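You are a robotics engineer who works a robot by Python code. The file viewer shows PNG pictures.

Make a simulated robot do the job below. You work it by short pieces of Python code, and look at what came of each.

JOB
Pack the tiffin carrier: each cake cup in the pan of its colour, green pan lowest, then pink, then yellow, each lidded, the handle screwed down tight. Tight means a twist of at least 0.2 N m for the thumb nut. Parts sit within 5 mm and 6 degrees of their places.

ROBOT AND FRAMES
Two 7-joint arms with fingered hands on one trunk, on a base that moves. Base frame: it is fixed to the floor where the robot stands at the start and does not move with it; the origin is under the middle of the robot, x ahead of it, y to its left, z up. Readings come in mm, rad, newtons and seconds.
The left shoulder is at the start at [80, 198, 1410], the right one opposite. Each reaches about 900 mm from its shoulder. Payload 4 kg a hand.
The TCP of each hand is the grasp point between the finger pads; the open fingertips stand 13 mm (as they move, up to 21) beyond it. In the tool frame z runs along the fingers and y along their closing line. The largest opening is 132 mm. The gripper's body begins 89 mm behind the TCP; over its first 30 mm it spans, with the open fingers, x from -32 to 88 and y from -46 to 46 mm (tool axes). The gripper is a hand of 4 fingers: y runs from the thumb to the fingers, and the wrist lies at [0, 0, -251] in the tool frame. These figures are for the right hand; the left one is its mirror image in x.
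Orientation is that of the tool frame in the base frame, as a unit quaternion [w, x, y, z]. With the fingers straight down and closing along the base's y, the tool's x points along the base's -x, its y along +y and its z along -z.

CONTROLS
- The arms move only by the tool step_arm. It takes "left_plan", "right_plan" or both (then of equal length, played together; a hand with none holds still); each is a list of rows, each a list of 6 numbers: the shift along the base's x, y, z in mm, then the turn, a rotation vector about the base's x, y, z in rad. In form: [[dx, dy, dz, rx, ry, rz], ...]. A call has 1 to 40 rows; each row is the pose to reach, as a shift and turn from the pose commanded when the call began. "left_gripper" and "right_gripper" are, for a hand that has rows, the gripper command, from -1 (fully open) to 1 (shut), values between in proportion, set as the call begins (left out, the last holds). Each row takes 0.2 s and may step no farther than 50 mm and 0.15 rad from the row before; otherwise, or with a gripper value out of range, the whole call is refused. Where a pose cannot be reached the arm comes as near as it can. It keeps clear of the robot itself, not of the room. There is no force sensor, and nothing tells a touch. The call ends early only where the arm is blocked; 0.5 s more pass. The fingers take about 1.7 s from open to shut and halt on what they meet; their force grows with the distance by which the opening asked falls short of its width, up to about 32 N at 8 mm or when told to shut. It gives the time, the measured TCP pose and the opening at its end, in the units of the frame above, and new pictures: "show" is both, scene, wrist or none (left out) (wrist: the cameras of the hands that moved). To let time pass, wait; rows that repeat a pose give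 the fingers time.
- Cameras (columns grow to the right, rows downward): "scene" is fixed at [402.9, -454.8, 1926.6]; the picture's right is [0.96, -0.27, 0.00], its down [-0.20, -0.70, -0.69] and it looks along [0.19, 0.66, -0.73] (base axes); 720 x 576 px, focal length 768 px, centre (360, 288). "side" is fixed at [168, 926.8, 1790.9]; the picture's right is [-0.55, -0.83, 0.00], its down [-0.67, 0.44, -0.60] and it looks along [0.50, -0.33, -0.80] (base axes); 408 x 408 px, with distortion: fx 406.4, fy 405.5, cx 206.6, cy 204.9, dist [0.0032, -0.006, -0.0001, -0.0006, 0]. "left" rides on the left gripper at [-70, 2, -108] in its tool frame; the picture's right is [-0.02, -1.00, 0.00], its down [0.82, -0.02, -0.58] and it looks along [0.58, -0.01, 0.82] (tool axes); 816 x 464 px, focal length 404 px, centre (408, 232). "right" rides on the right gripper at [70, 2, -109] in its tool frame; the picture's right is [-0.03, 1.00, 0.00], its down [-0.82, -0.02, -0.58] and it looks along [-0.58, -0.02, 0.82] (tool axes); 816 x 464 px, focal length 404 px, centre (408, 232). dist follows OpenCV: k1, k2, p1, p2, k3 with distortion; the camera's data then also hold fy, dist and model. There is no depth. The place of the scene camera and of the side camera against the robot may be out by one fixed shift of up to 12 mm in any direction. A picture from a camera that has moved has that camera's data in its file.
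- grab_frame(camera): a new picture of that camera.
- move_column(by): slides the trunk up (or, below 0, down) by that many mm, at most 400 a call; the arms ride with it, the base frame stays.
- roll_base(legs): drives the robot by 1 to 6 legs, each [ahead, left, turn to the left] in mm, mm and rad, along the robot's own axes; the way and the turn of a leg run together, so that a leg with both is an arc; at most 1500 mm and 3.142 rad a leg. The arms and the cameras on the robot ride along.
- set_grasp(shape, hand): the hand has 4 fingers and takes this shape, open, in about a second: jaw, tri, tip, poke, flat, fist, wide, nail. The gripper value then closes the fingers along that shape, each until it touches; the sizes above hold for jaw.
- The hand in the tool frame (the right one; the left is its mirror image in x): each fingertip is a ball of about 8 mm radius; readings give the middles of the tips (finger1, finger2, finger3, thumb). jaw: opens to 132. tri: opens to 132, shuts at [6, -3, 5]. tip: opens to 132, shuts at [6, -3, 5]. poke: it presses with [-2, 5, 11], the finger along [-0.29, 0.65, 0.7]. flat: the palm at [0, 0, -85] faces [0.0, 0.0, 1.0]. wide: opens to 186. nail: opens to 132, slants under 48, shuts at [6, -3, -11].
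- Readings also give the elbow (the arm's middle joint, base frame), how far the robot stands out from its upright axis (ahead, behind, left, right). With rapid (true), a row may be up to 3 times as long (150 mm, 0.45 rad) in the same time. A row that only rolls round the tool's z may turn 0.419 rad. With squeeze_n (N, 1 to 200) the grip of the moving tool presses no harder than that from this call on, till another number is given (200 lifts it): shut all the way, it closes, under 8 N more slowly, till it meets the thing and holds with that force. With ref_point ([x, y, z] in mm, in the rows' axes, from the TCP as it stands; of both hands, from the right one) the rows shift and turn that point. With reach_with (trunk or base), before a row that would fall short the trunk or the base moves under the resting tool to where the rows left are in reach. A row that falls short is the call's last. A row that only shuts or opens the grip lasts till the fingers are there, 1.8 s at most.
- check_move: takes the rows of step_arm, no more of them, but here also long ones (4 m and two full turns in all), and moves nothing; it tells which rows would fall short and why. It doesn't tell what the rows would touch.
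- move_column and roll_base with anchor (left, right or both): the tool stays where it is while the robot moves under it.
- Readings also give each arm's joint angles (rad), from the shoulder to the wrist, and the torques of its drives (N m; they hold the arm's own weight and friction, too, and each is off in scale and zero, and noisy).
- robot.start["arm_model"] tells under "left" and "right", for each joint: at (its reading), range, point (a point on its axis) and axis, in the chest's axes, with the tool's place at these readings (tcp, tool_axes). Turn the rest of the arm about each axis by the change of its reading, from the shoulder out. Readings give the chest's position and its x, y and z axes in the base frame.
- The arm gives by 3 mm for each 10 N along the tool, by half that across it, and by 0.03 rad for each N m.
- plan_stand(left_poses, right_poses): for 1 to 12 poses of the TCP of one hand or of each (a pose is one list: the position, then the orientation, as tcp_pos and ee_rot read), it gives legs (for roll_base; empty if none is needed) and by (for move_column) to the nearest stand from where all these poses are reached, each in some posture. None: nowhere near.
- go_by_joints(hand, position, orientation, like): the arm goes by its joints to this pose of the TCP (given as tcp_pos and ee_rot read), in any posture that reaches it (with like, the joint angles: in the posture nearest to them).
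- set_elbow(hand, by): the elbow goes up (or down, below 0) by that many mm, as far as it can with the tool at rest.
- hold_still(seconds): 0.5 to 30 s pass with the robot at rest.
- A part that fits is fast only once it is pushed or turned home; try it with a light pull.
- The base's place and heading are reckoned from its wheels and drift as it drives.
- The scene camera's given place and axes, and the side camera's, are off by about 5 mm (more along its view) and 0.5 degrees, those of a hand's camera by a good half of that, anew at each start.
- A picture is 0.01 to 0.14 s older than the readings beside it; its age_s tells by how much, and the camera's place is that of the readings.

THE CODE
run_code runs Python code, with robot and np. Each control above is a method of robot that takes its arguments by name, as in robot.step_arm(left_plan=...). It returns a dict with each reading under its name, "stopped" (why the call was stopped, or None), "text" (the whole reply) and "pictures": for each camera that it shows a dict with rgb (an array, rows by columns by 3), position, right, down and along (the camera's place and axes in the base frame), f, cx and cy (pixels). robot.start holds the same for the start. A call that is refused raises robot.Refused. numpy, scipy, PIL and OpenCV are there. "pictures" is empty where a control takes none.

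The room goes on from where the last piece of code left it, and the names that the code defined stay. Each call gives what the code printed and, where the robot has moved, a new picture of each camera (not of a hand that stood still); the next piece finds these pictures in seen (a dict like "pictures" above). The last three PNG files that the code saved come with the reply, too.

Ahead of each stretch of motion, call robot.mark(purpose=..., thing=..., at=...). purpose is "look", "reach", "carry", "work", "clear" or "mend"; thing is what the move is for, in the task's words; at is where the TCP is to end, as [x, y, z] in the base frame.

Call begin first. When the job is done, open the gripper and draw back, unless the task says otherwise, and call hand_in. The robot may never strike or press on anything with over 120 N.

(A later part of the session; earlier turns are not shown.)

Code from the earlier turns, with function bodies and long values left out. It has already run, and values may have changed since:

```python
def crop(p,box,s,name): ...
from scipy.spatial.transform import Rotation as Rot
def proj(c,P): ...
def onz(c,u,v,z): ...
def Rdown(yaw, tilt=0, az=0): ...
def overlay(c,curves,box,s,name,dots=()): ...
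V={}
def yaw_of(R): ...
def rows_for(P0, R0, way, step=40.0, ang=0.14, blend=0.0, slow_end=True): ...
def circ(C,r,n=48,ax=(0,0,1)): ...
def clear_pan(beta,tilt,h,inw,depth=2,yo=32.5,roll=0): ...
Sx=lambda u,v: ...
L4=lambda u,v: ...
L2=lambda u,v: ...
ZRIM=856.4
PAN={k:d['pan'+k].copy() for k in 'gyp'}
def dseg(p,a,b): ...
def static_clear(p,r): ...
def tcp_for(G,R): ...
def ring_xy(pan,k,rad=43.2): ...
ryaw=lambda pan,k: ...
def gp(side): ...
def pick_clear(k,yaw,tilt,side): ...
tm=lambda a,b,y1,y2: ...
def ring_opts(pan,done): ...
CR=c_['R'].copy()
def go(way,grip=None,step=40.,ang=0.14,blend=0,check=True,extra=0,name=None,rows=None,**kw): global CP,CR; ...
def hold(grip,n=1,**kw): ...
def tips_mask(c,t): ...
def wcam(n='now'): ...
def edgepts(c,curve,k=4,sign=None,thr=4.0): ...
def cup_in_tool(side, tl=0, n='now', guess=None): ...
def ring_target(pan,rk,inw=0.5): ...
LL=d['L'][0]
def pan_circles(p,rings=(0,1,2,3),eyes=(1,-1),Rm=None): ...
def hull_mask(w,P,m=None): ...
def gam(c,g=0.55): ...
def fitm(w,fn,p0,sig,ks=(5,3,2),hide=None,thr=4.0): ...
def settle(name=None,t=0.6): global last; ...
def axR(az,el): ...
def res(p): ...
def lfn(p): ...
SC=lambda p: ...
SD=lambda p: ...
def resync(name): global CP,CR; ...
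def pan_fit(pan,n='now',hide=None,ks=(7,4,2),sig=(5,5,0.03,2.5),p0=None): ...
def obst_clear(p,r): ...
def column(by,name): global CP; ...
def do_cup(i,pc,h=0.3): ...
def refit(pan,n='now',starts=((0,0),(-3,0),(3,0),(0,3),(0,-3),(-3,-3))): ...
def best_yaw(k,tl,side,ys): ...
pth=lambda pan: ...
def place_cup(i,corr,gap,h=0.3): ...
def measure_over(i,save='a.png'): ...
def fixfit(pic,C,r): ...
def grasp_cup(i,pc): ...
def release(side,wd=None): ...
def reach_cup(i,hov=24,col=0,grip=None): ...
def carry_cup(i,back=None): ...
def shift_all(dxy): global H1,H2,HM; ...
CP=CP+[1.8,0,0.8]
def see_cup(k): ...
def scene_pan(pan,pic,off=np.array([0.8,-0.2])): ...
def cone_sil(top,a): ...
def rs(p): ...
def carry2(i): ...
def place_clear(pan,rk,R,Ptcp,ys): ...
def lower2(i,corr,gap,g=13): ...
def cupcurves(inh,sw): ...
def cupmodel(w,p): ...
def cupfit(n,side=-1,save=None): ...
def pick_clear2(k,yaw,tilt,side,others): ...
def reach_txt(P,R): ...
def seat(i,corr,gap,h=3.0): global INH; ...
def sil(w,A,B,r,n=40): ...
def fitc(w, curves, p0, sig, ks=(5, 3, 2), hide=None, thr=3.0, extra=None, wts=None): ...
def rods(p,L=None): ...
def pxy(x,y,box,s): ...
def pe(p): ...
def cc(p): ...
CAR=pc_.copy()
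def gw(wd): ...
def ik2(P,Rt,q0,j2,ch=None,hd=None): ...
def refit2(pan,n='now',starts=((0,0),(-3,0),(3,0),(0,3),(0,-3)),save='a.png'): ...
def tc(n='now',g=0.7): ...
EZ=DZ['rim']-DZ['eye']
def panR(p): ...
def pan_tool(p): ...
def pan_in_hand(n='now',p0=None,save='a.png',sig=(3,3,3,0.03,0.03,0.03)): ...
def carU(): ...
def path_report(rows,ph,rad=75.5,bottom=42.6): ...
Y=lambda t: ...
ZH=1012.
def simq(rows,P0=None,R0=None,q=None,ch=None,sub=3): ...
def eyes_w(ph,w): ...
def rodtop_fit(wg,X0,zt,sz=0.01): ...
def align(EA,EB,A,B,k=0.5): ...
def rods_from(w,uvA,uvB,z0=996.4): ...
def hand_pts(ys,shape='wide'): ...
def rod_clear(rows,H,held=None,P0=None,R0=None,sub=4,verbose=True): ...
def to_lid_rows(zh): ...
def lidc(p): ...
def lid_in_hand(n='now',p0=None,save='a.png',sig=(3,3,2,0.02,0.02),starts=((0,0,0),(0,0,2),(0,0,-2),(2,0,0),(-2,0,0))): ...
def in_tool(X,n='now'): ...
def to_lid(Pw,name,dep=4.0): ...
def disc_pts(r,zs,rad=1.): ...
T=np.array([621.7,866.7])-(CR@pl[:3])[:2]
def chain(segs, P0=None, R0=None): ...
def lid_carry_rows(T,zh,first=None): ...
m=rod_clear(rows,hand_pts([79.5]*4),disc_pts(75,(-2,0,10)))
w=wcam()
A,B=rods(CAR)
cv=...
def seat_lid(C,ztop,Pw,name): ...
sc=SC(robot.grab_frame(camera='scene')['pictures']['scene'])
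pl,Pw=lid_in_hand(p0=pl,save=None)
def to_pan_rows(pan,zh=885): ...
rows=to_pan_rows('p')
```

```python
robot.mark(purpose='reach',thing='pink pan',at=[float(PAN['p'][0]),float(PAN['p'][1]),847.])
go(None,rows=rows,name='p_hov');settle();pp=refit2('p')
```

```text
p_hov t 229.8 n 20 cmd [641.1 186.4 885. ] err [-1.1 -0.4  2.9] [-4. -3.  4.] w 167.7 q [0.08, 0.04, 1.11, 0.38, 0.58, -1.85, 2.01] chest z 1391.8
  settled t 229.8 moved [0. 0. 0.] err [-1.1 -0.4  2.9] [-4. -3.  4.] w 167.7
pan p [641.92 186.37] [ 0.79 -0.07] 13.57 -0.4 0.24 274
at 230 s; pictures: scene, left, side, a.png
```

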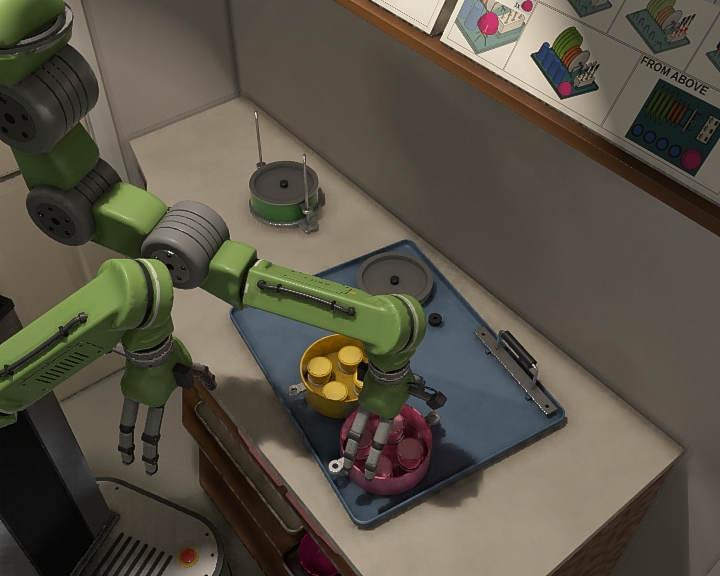

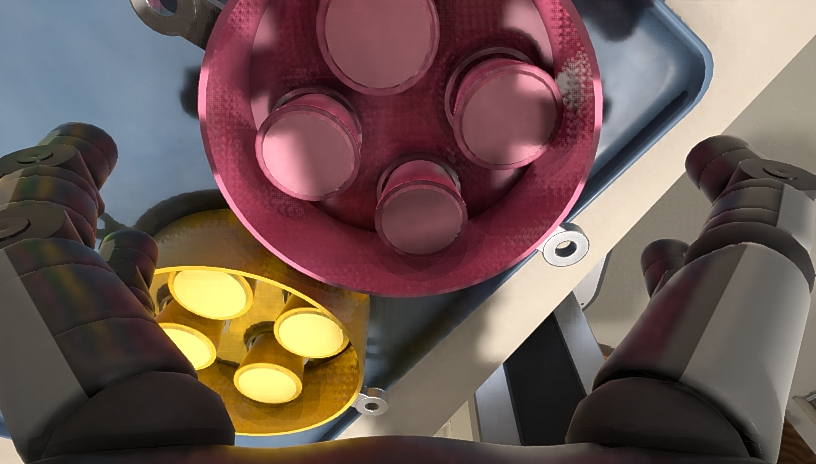

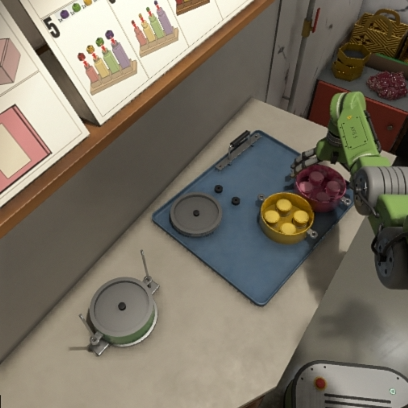

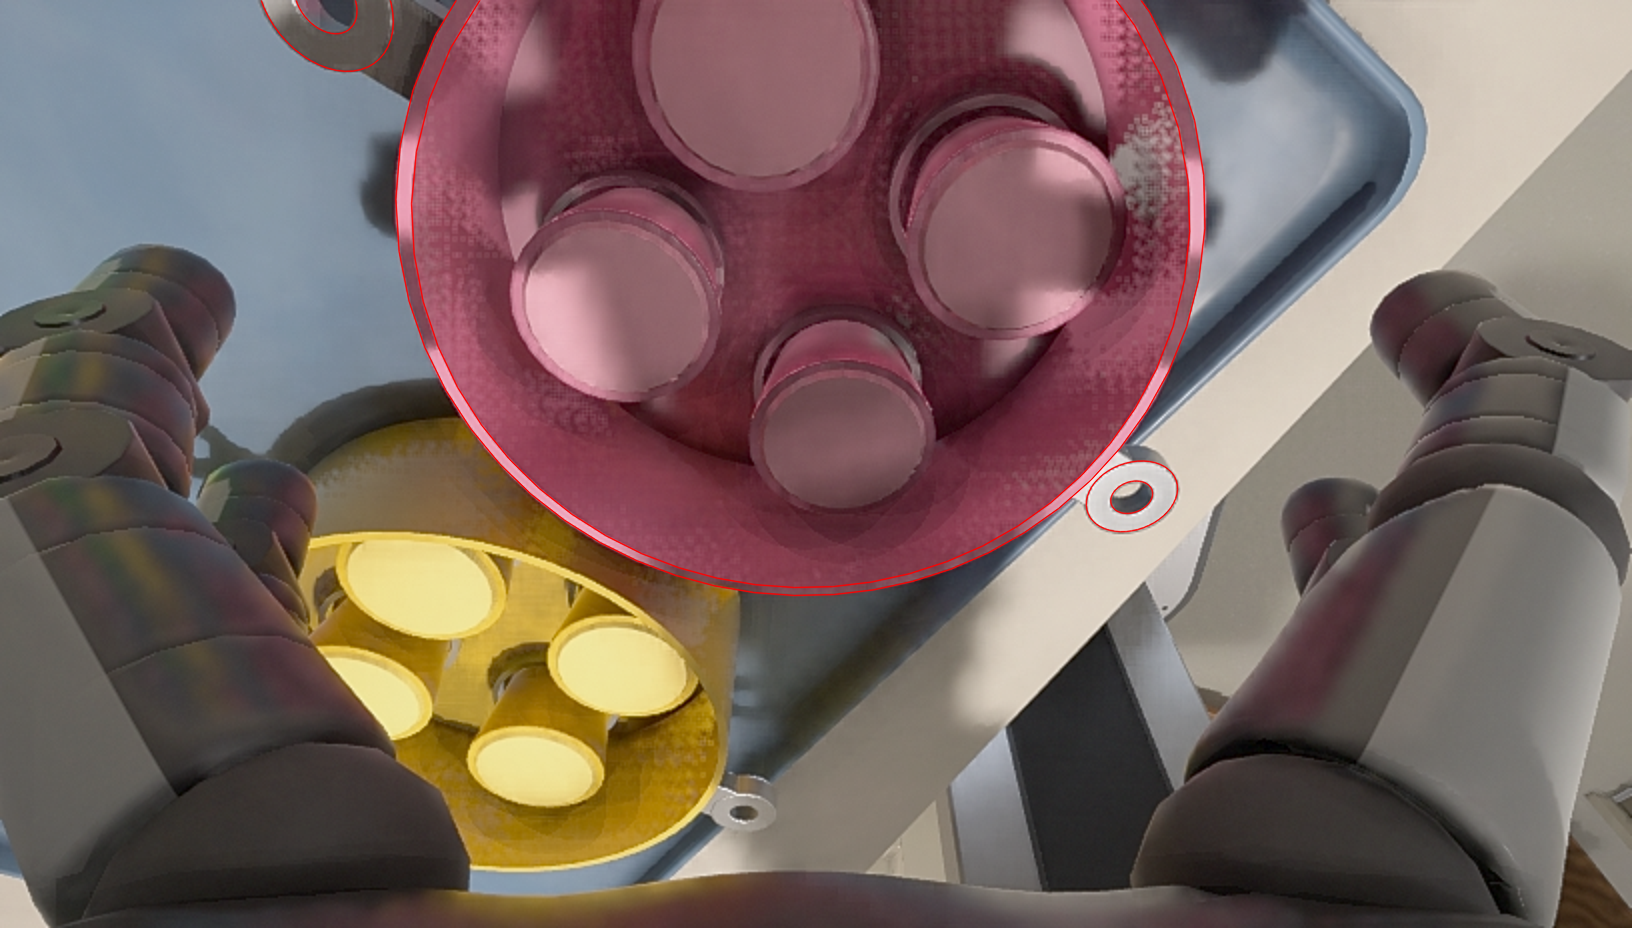

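```python
def grab_pan(pan,pp):
    PAN[pan]=pp[:3].copy();err=V['now']['P0']-CP;R=Rdown(np.degrees(pp[2])+122);T=np.r_[pp[:2],ZRIM-9.7]-0.5*err
    go([(np.r_[T[:2],CP[2]-14],R),(T,R)],step=20,name=pan+'_at');settle()
    p=pan_in_hand(save=None);assert -13<p[2]<-6.5 and np.linalg.norm(p[:2])<3.5
    hold(gw(128),squeeze_n=24,name=pan+'_grip');settle();print(V['now']['tips'][:,1]);return pan_in_hand(p0=p)
ph=grab_pan('p',pp)
def pan_carry_rows(ph,first,s=24):
    u,n=carU();C=CAR[:2];yf=np.degrees(CAR[2])+180+np.degrees(ph[3])-360;y0=yaw_of(CR);Y=lambda t:Rdown(y0+t*(yf-y0));off=(Y(1)@ph[:3])[:2];C=C-off
    way=[(P,Y(t)) for P,t in first]+[(np.array([556,700,985.]),Y(0.8)),(np.r_[C-104*n-72*u,1013],Y(0.97)),(np.r_[C-80*n-14*u,ZH+3],Y(1)),(np.r_[C-48*n,ZH],Y(1)),(np.r_[C-s*n,ZH],Y(1))]
    return rows_for(CP,CR,way,step=36,ang=0.12,blend=14)
rows=pan_carry_rows(ph,[(CP+[1,-2,72],0),(np.array([660,260,930.]),0.05),(np.array([665,440,945.]),0.3),(np.array([630,570,960.]),0.55)])
path_report(rows,ph);print(simq(rows)[::2]);print(robot.check_move(left_plan=rows)['text'][:80])
```

```text
p_at t 231.0 n 3 cmd [642.5 186.6 845.2] err [-0.7 -1.   0.9] [-5. -2.  5.] w 167.7 q [0.08, 0.11, 0.96, 0.35, 0.52, -1.71, 1.95] chest z 1392.7
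  settled t 231.0 moved [0. 0. 0.] err [-0.7 -1.   0.9] [-5. -2.  5.] w 167.7
  pan in hand [  1.07   0.47 -10.01] [122.36  -0.12   0.26] 0.22 201
p_grip t 232.3 n 1 cmd [642.5 186.6 845.2] err [-0.5 -0.9  2. ] [-4. -2.  2.] w 141.8 q [0.08, 0.12, 0.96, 0.35, 0.52, -1.71, 1.95] chest z 1392.7
  settled t 232.3 moved [0. 0. 0.] err [-0.5 -0.9  2. ] [-4. -2.  2.] w 141.8
[ 77.   78.2 -79.6 -78.3]
  pan in hand [ 1.41 -0.33 -8.88] [122.23  -0.03   0.14] 0.19 187
[643. 186. 866.] 136 wall [691. 513.] eyes [607. 561.] wrist 557 -275 j1 0.09
[643. 185. 901.] 136 wall [692. 514.] eyes [608. 562.] wrist 541 -240 j1 0.08
[649. 207. 921.] 134 wall [670. 491.] eyes [583. 542.] wrist 525 -221 j1 0.13
[656. 241. 927.] 132 wall [637. 457.] eyes [545. 513.] wrist 512 -215 j1 0.2
[660. 276. 931.] 130 wall [603. 423.] eyes [506. 485.] wrist 500 -210 j1 0.27
[661. 311. 934.] 126 wall [569. 388.] eyes [465. 457.] wrist 487 -207 j1 0.34
[662. 346. 937.] 121 wall [534. 353.] eyes [424. 430.] wrist 477 -205 j1 0.42
[663. 381. 940.] 117 wall [500. 318.] eyes [383. 403.] wrist 468 -202 j1 0.5
[664. 416. 943.] 113 wall [465. 283.] eyes [342. 375.] wrist 463 -199 j1 0.58
[662. 450. 946.] 109 wall [430. 249.] eyes [301. 348.] wrist 457 -196 j1 0.67
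[653. 484. 950.] 103 wall [396. 215.] eyes [263. 320.] wrist 447 -192 j1 0.75
[644. 518. 954.] 98 wall [361. 181.] eyes [226. 293.] wrist 440 -188 j1 0.83
[635. 551. 958.] 93 wall [327. 148.] eyes [190. 264.] wrist 435 -184 j1 0.92
[622. 584. 963.] 87 wall [293. 118.] eyes [162. 236.] wrist 429 -179 j1 1.01
[605. 614. 968.] 83 wall [262.  92.] eyes [144. 210.] wrist 422 -173 j1 1.1
[588. 644. 974.] 78 wall [232.  70.] eyes [134. 184.] wrist 417 -168 j1 1.19
[571. 674. 980.] 73 wall [202.  53.] eyes [133. 161.] wrist 415 -162 j1 1.28
[556. 704. 987.] 68 wall [174.  43.] eyes [138. 140.] wrist 417 -154 j1 1.36
[ 551.  733. 1000.] 61 wall [146.  32.] eyes [138. 123.] wrist 426 -142 j1 1.43
[ 547.  762. 1012.] 55 wall [118.  28.] eyes [115. 108.] wrist 439 -130 j1 1.49
[ 548.  797. 1014.] 53 wall [84. 28.] eyes [86. 83.] wrist 463 -128 j1 1.54
[ 557.  830. 1014.] 52 wall [49. 31.] eyes [58. 58.] wrist 492 -128 j1 1.58
[ 584.  851. 1012.] 52 wall [24. 22.] eyes [24. 24.] wrist 526 -130 j1 1.56
[ 598.  856. 1012.] 52 wall [20. 18.] eyes [10. 10.] wrist 538 -130 j1 1.55
[[ 0.08  0.09  1.03  0.35  0.55 -1.78  1.98]
 [ 0.12 -0.    1.23  0.38  0.64 -1.96  2.  ]
 [ 0.26 -0.14  1.33  0.46  0.68 -2.03  1.81]
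 [ 0.41 -0.28  1.4   0.56  0.71 -2.09  1.56]
 [ 0.57 -0.34  1.42  0.65  0.74 -2.14  1.28]
 [ 0.74 -0.41  1.44  0.74  0.78 -2.2   0.98]
 [ 0.91 -0.45  1.43  0.82  0.82 -2.26  0.66]
 [ 1.09 -0.5   1.44  0.9   0.87 -2.34  0.36]
 [ 1.27 -0.49  1.42  0.96  0.93 -2.42  0.06]
 [ 1.43 -0.38  1.39  0.92  1.   -2.52 -0.22]
 [ 1.54 -0.14  1.27  0.82  1.03 -2.56 -0.45]
 [ 1.56  0.21  1.    0.69  0.94 -2.44 -0.57]]
every row is in reach
left fingertips at the last pose, as now bent (base frame)
at 232 s; pictures: scene, left, side, a.png
```

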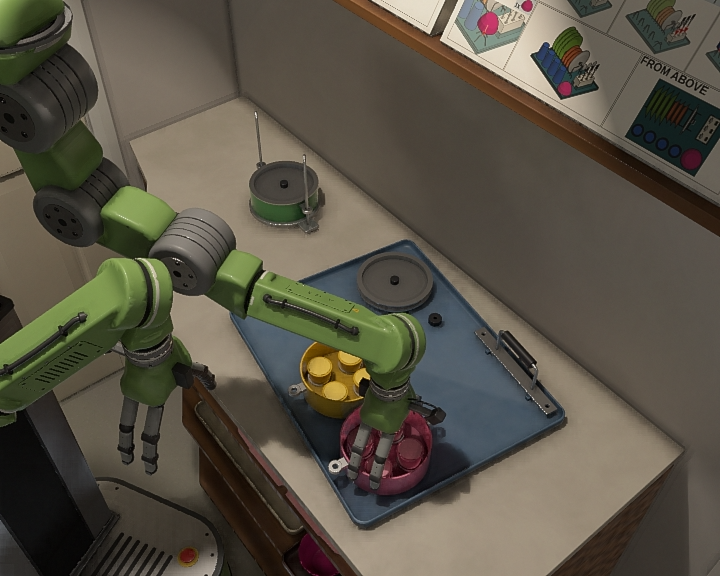

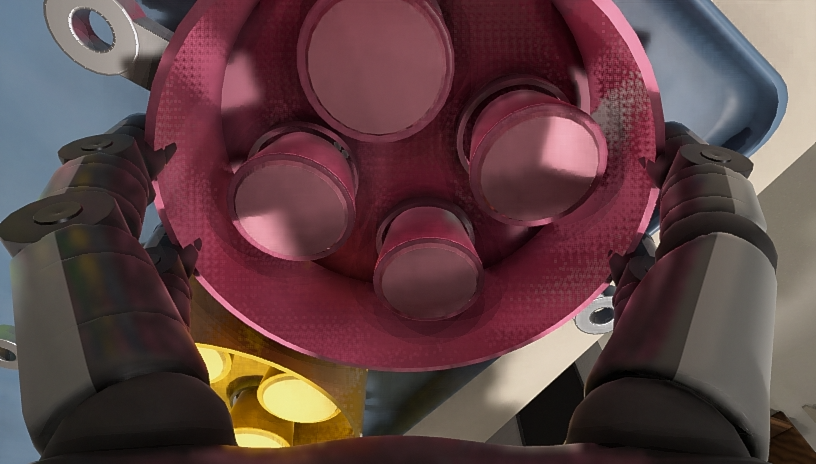

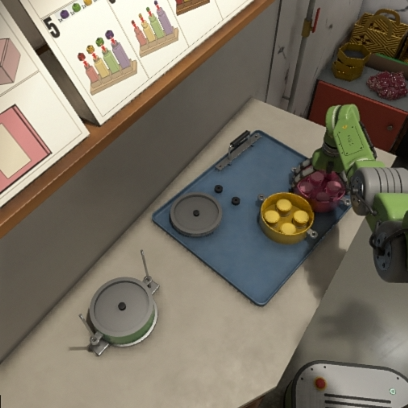

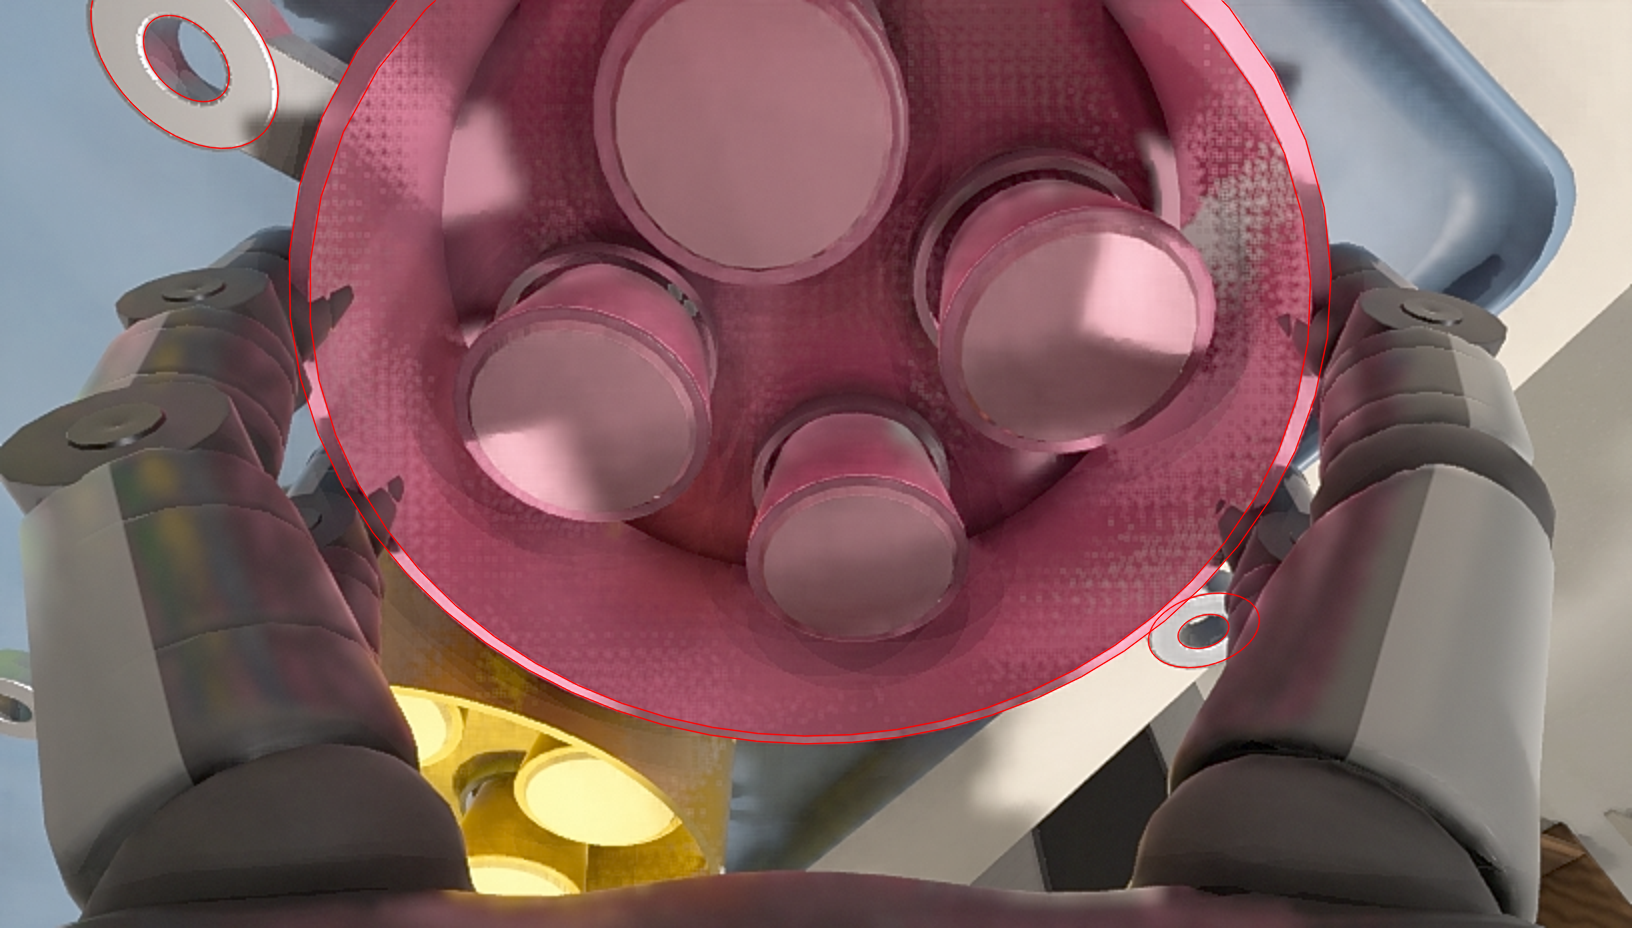

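```python
def pan_carry_rows(ph,first,s=24):
    u,n=carU();C=CAR[:2];yf=np.degrees(CAR[2])+180+np.degrees(ph[3])-360;y0=yaw_of(CR);Y=lambda t:Rdown(y0+t*(yf-y0));off=(Y(1)@ph[:3])[:2];C=C-off
    way=[(P,Y(t)) for P,t in first]+[(np.array([561,706,968.]),Y(0.86)),(np.r_[C-102*n-66*u,1010],Y(0.98)),(np.r_[C-80*n-14*u,ZH+3],Y(1)),(np.r_[C-48*n,ZH],Y(1)),(np.r_[C-s*n,ZH],Y(1))]
    return [[0,0,7.,0,0,0]]+rows_for(CP,CR,way,step=36,ang=0.12,blend=14)
rows=pan_carry_rows(ph,[(CP+[1,-2,84],0),(np.array([668,260,932.]),0.05),(np.array([682,450,934.]),0.35),(np.array([642,590,940.]),0.62)])
qq=simq(rows);print(qq[:,1].min());m=rod_clear(rows,hand_pts([79]*4),disc_pts(74.5,(-8,15,42)));assert qq[:,1].min()>-0.48 and m>8
robot.mark(purpose='carry',thing='pink pan',at=[620.8,865.5,908.])
go(None,rows=rows,name='p_pre');settle(t=0.8)
ph=pan_in_hand(p0=ph,save=None);w=wcam();A,B=rods(CAR);print(proj(w,np.r_[B,CAR[5]]))
overlay(gam(w,0.8),[(circ(np.r_[B,CAR[5]],2.0),(255,0,0))],(80,50,170,130),10,'a.png')
```

```text
-0.4287837186048836
  rod clearance [510, 511, 511, 499, 466, 432, 396, 360, 325, 289, 253, 218, 183, 148, 114, 86, 63, 46, 38, 29, 27, 25, 19, 13, 10]
p_pre t 237.8 n 25 cmd [ 597.6  856.  1012. ] err [-2.7  1.6 -1. ] [-1.  6. -0.] w 139.7 q [1.55, 0.27, 1.02, 0.57, 0.88, -2.37, -0.62] chest z 1386.2
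  settled t 237.8 moved [0. 0. 0.] err [-2.7  1.6 -1. ] [-1.  6. -0.] w 139.7
  pan in hand [ 2.05  0.   -8.45] [122.03  -0.05  -0.89] 0.23 178
[[98.73 95.05]]
at 238 s; pictures: scene, left, side, a.png
```

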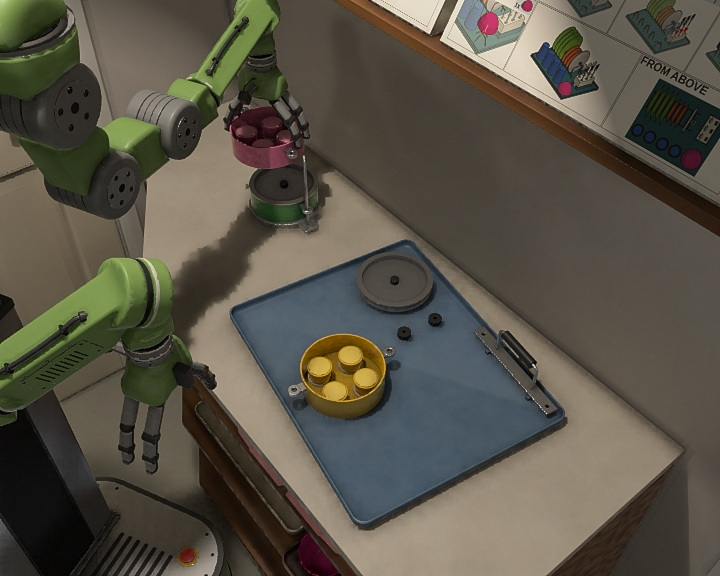

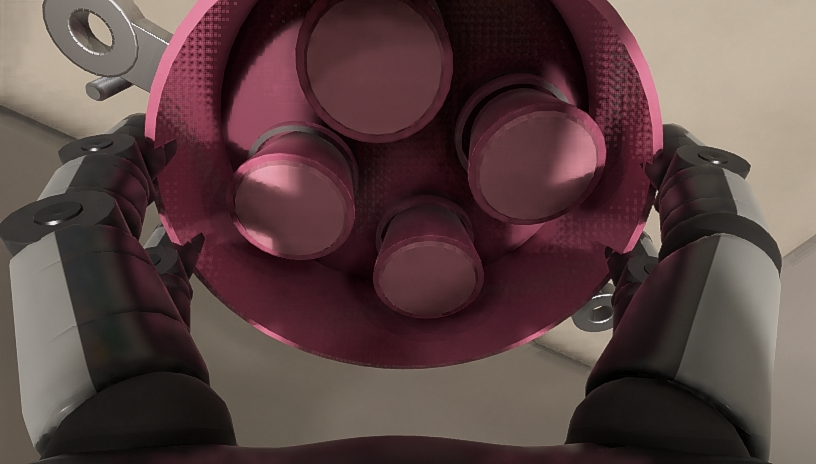

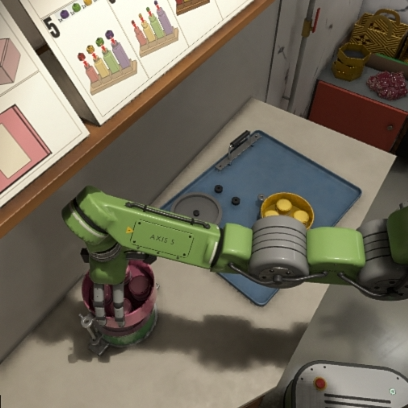

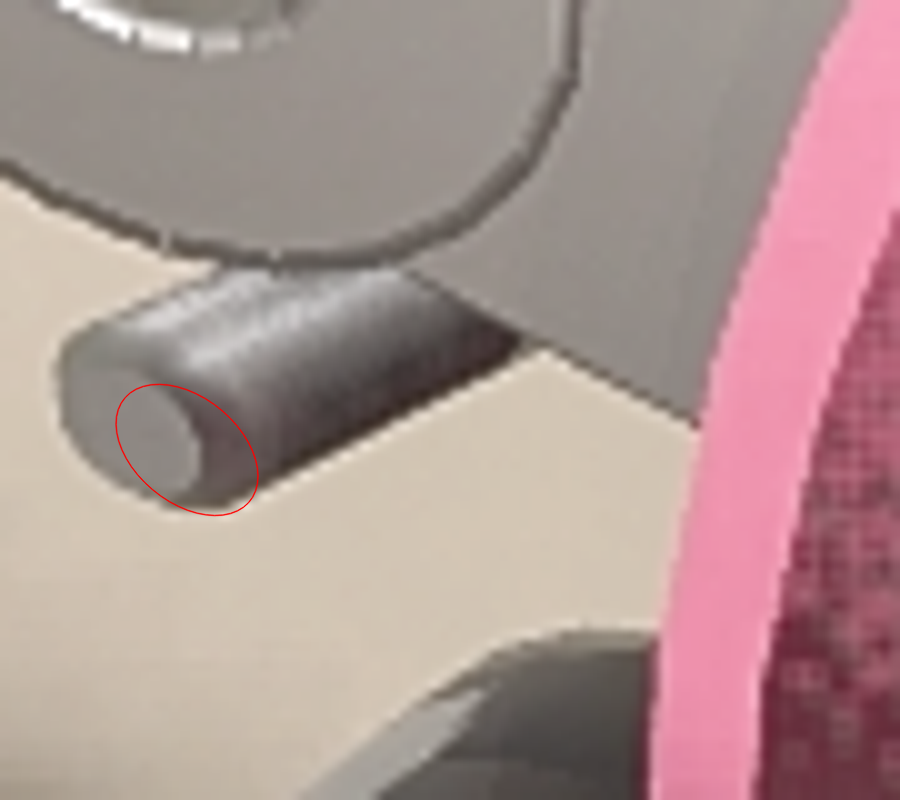

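```python
def thread_on(ph,uv,name):
    w=wcam();wg=gam(w,0.8);wg.pop('sm');wg.pop('mask')
    X0=onz(w,*uv,996.2);(o,r_,n_,ns),cv=rodtop_fit(wg,X0[:2],996.2);A0,B0=rods(CAR);print('  B',o,r_,n_,'vs',B0);assert n_>35 and np.linalg.norm(o[:2]-B0)<3.5
    B=0.75*o[:2]+0.25*B0;A=B+2*LL*carU()[0];EA,EB=eyes_w(ph,w)
    dxy,dth,eP=align(EA,EB,A,B);ze=0.5*(EA+EB)[2];dz=CAR[5]-1.0-ze+0.5*eP[2];print('  ',EA,EB,dxy,dth,dz)
    rows=[[float(v) for v in np.r_[dxy*a,z,0,0,dth*a]] for a,z in((0.55,-0.5),(0.95,-1),(1,-2.5),(1,-6.5),(1,-10.5),(1,dz))]
    tq=V['now']['tq'];go(None,rows=rows,name=name);settle()
    ph2=pan_in_hand(p0=ph,save=None);w=wcam();print(V['now']['tq']-tq)
    overlay(gam(w,0.8),[],(20,0,180,110),6,'a.png');overlay(gam(w,0.8),[],(545,270,645,350),10,'b.png');return ph2
CAR[2]=np.radians(109.9)
ph2=thread_on(ph,(93.2,93.2),'p_on')
```

```text
B [653.57 775.78 996.2    2.     2.92] 0.13 50 vs [652.77 777.19]
  need [25.29  5.29] -0.12 err [-2.69  1.62 -0.98] [-1.26  6.48 -0.48]
   [ 563.95  947.39 1009.4 ] [ 628.27  770.91 1010.89] [23.95  6.1 ] -0.0023921629489901263 -15.439034556932711
p_on t 239.5 n 6 cmd [621.6 862.1 996.6] err [-1.   0.3 -1.8] [0. 3. 3.] w 139.7 q [1.52, 0.38, 0.88, 0.54, 0.81, -2.26, -0.66] chest z 1386.2
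  settled t 239.5 moved [0. 0. 0.] err [-1.   0.3 -1.8] [0. 3. 3.] w 139.7
  pan in hand [ 2.05  0.04 -8.41] [122.05  -0.04  -0.87] 0.23 167
[ 0.17  0.33  0.11  0.19  0.07 -0.02  0.03]
at 239 s; pictures: scene, left, side, a.png, b.png
```

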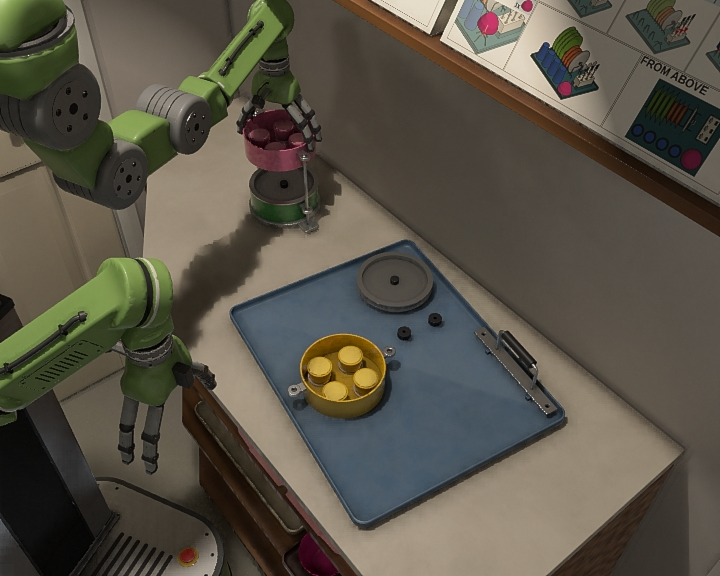

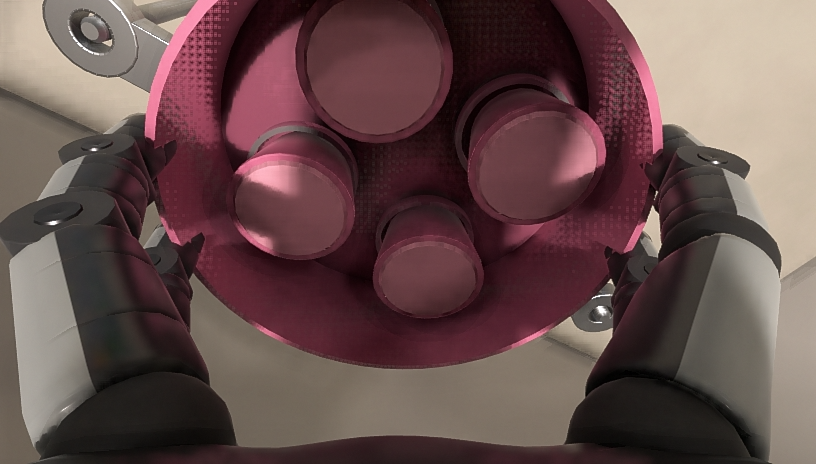

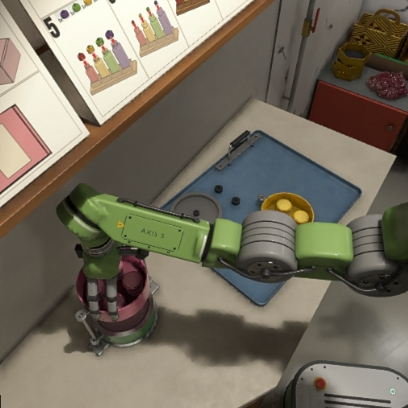

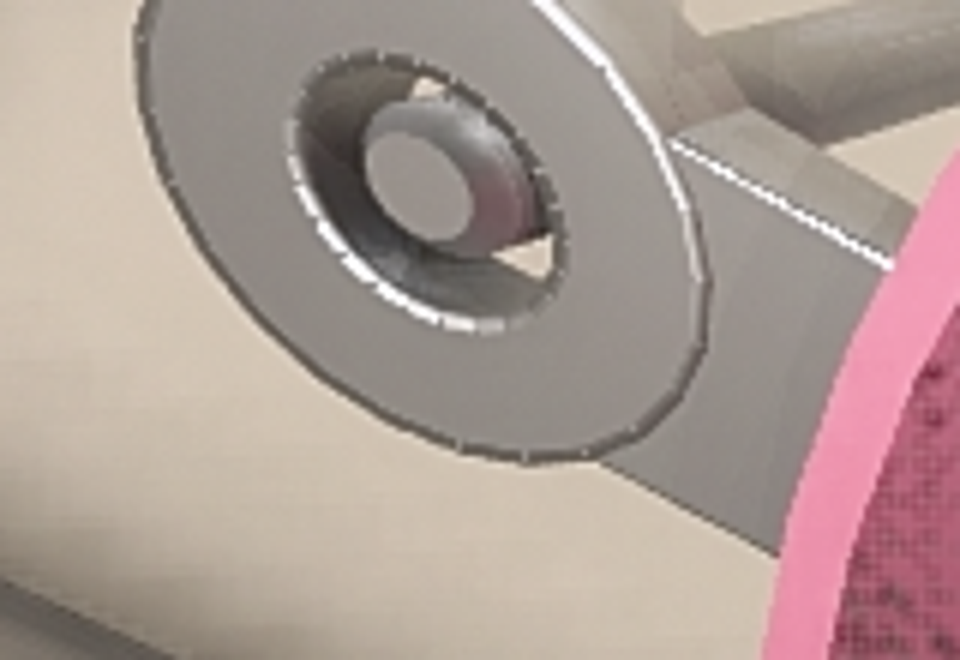

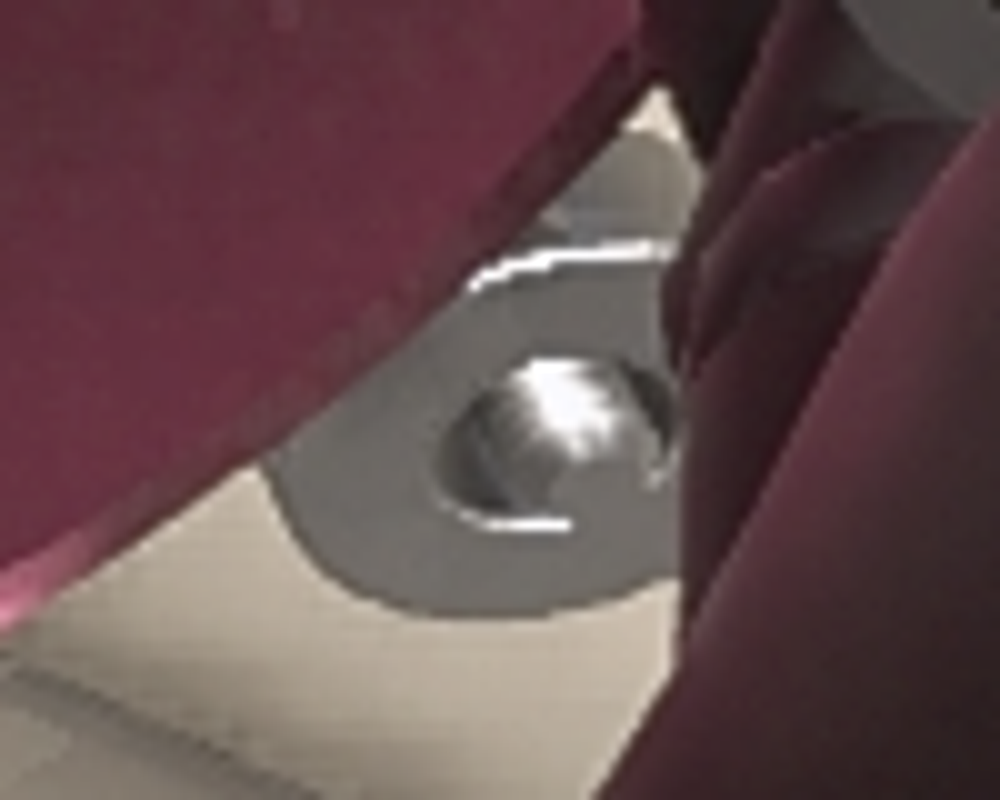

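```python
def pan_down(ph2,uvA,uvB,zb,name):
    w=wcam();pr=rods_from(w,uvA,uvB,996.0);EA,EB=eyes_w(ph2,w);A1,B1=rods(pr);print('  ',A1-EA[:2],B1-EB[:2],EA[2],EB[2])
    dxy,dth,eP=align(EA,EB,A1,B1,0.6);nz=w['R']@panR(ph2)[:,2];lev=0.8*np.cross(nz,[0,0,-1.]);print('  tilt',np.degrees(nz[:2]),lev)
    dz=zb+50.9+ph2[2]-CP[2]+0.5;nrow=max(1,int(np.ceil((-dz-30)/24)))
    zs=[-10]+list(np.linspace(-10,dz+20,nrow+1)[1:])+[dz+9,dz+3,dz] if dz<-40 else [dz*0.25,dz*0.55,dz+7,dz+2.5,dz]
    rows=[[float(v) for v in np.r_[dxy*a,z,lev[0]*a,lev[1]*a,dth*a]] for a,z in zip([0.7]+[1]*20,zs)]
    tq=V['now']['tq'];go(None,rows=rows,name=name);settle()
    ph3=pan_in_hand(p0=ph2,save=None);w=wcam();EA,EB=eyes_w(ph3,w);print('  dtq',V['now']['tq']-tq,EA,EB,'bottom',0.5*(EA+EB)[2]+EZ-50.9)
    sc=SC(robot.grab_frame(camera='scene')['pictures']['scene']);crop(gam(sc,0.8),(235,110,335,245),7,'b.png');return ph3,pr
ph3,pr2=pan_down(ph2,(605,318.5),(90,31.2),865.8,'p_down')
```

```text
rods [620.66 864.  ] 109.95 996.1 [-0.   -0.01  0.    0.    0.09]
   [-0.95  0.12] [-1.25  0.01] 993.1587101940501 994.5098519289321
  need [-1.1   0.06] -0.1 err [-1.03  0.32 -1.83] [0.45 3.04 2.68]
  tilt [-0.67 -0.68] [ 0.01 -0.01  0.  ]
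p_down t 241.4 n 7 cmd [619.9 862.4 908.8] err [0.4 0.6 0.5] [-2.  4.  2.] w 139.7 q [1.52, 0.4, 0.65, 0.57, 0.65, -1.98, -0.83] chest z 1386.7
  settled t 241.4 moved [0. 0. 0.] err [0.4 0.6 0.5] [-2.  4.  2.] w 139.7
  pan in hand [ 2.11  0.02 -8.46] [122.05  -0.11  -0.91] 0.28 160
  dtq [ 0.11 -0.54 -1.74 -1.45  0.1   0.05 -0.03] [589.37 952.77 907.98] [653.68 776.28 908.84] bottom 866.8208164920668
at 241 s; pictures: scene, left, side, b.png
```

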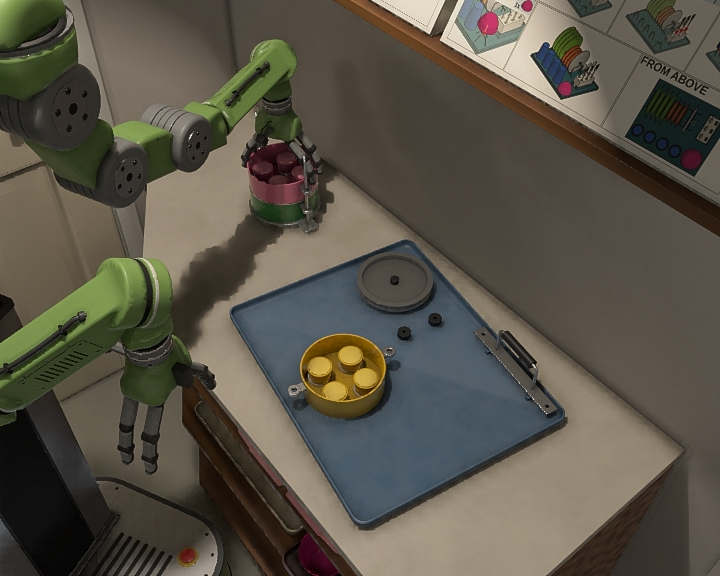

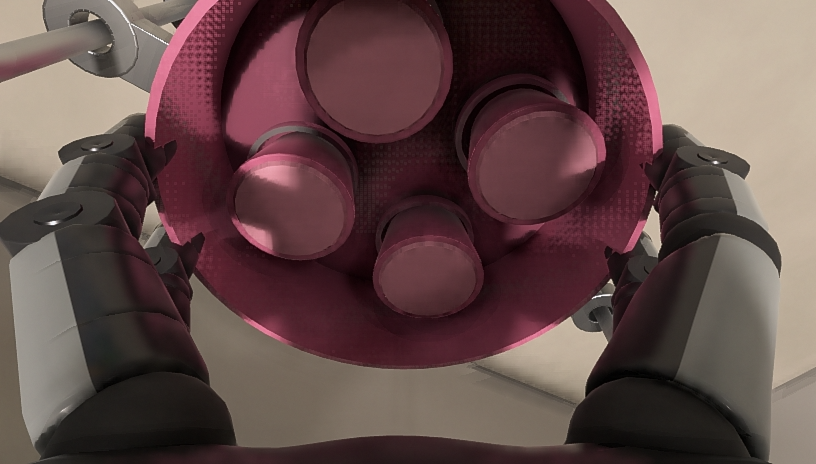

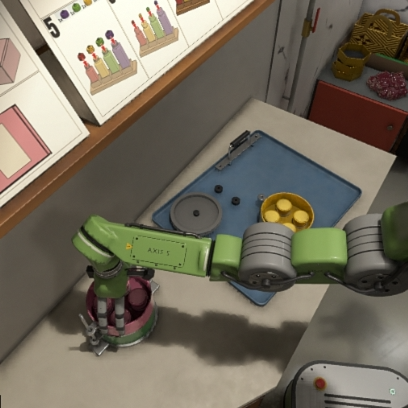

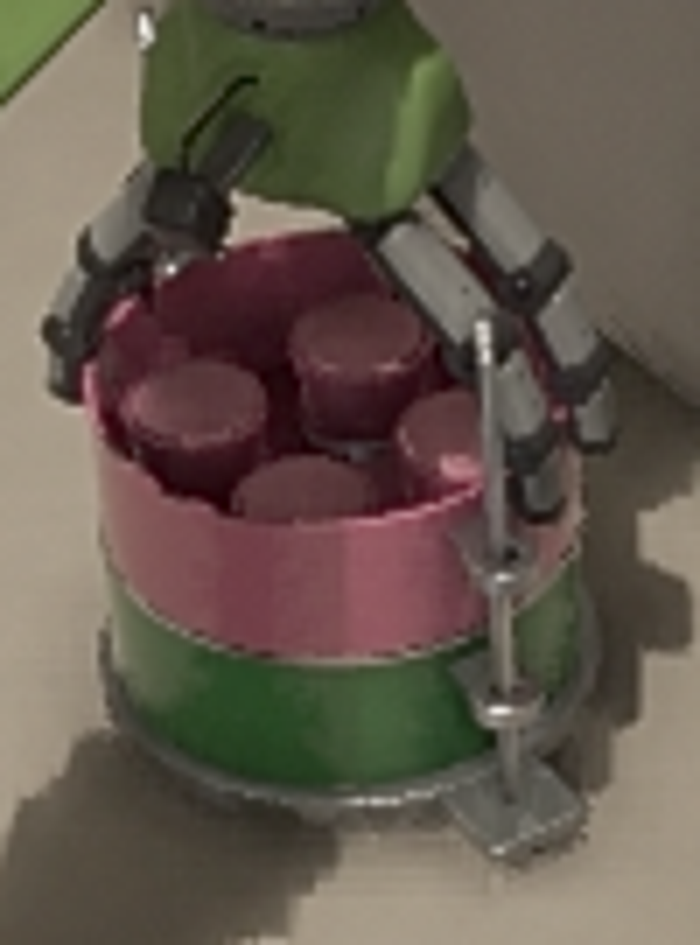

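```python
robot.mark(purpose='clear',thing='pink pan',at=list(CP+[0,0,105]))
hold(gw(166),name='p_rel');settle();t=V['now']['tips'][:,1];print(t);assert abs(t).min()>86
ph4=pan_in_hand(p0=ph3,save=None);w=wcam();PP=w['P']+w['R']@ph4[:3];print('rim',PP,eyes_w(ph4,w))
LID=np.array([776.4,549.7]);rows=to_lid_rows(858);m=rod_clear(rows,hand_pts([91]*4));assert m>12
robot.mark(purpose='reach',thing='lid',at=[776.4,549.7,828.])
go(None,rows=rows,name='L2_hov');settle()
pl,Pw=lid_in_hand(p0=np.r_[in_tool(np.r_[LID,831.6]),0,0],starts=((0,0,0),(3,0,0),(-3,0,0),(0,3,0),(0,-3,0)))
```

```text
p_rel t 242.7 n 1 cmd [619.9 862.4 908.8] err [ 0.5 -0.2 -0.9] [-3.  2.  4.] w 166.7 q [1.52, 0.4, 0.65, 0.57, 0.65, -1.97, -0.83] chest z 1386.6
  settled t 242.7 moved [0. 0. 0.] err [ 0.5 -0.2 -0.9] [-3.  2.  4.] w 166.7
[ 92.2  91.1 -91.9 -92.1]
  pan in hand [ 2.26 -0.   -9.41] [121.88   0.1   -0.55] 0.25 189
rim [621.72 863.91 917.28] [array([589.18, 952.01, 907.94]), array([654.25, 775.8 , 908.  ])]
  rod clearance [15, 15, 18, 39, 57, 72, 71, 62, 62, 68, 86, 108, 122, 137, 158, 179, 193]
L2_hov t 246.6 n 17 cmd [776.4 549.7 858. ] err [-0.5  1.9 -2. ] [-3.  0.  2.] w 166.1 q [0.86, 0.4, 0.79, 0.22, 0.52, -1.7, 1.38] chest z 1377.1
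  settled t 246.6 moved [0. 0. 0.] err [-0.5  1.9 -2. ] [-3.  0.  2.] w 166.1
  lid in hand [-1.16 -1.69 24.97] [-0.12  0.12] 0.13 234 world [776.   549.51 831.04] tilt [-0.06 -0.03]
at 247 s; pictures: scene, left, side, a.png
```

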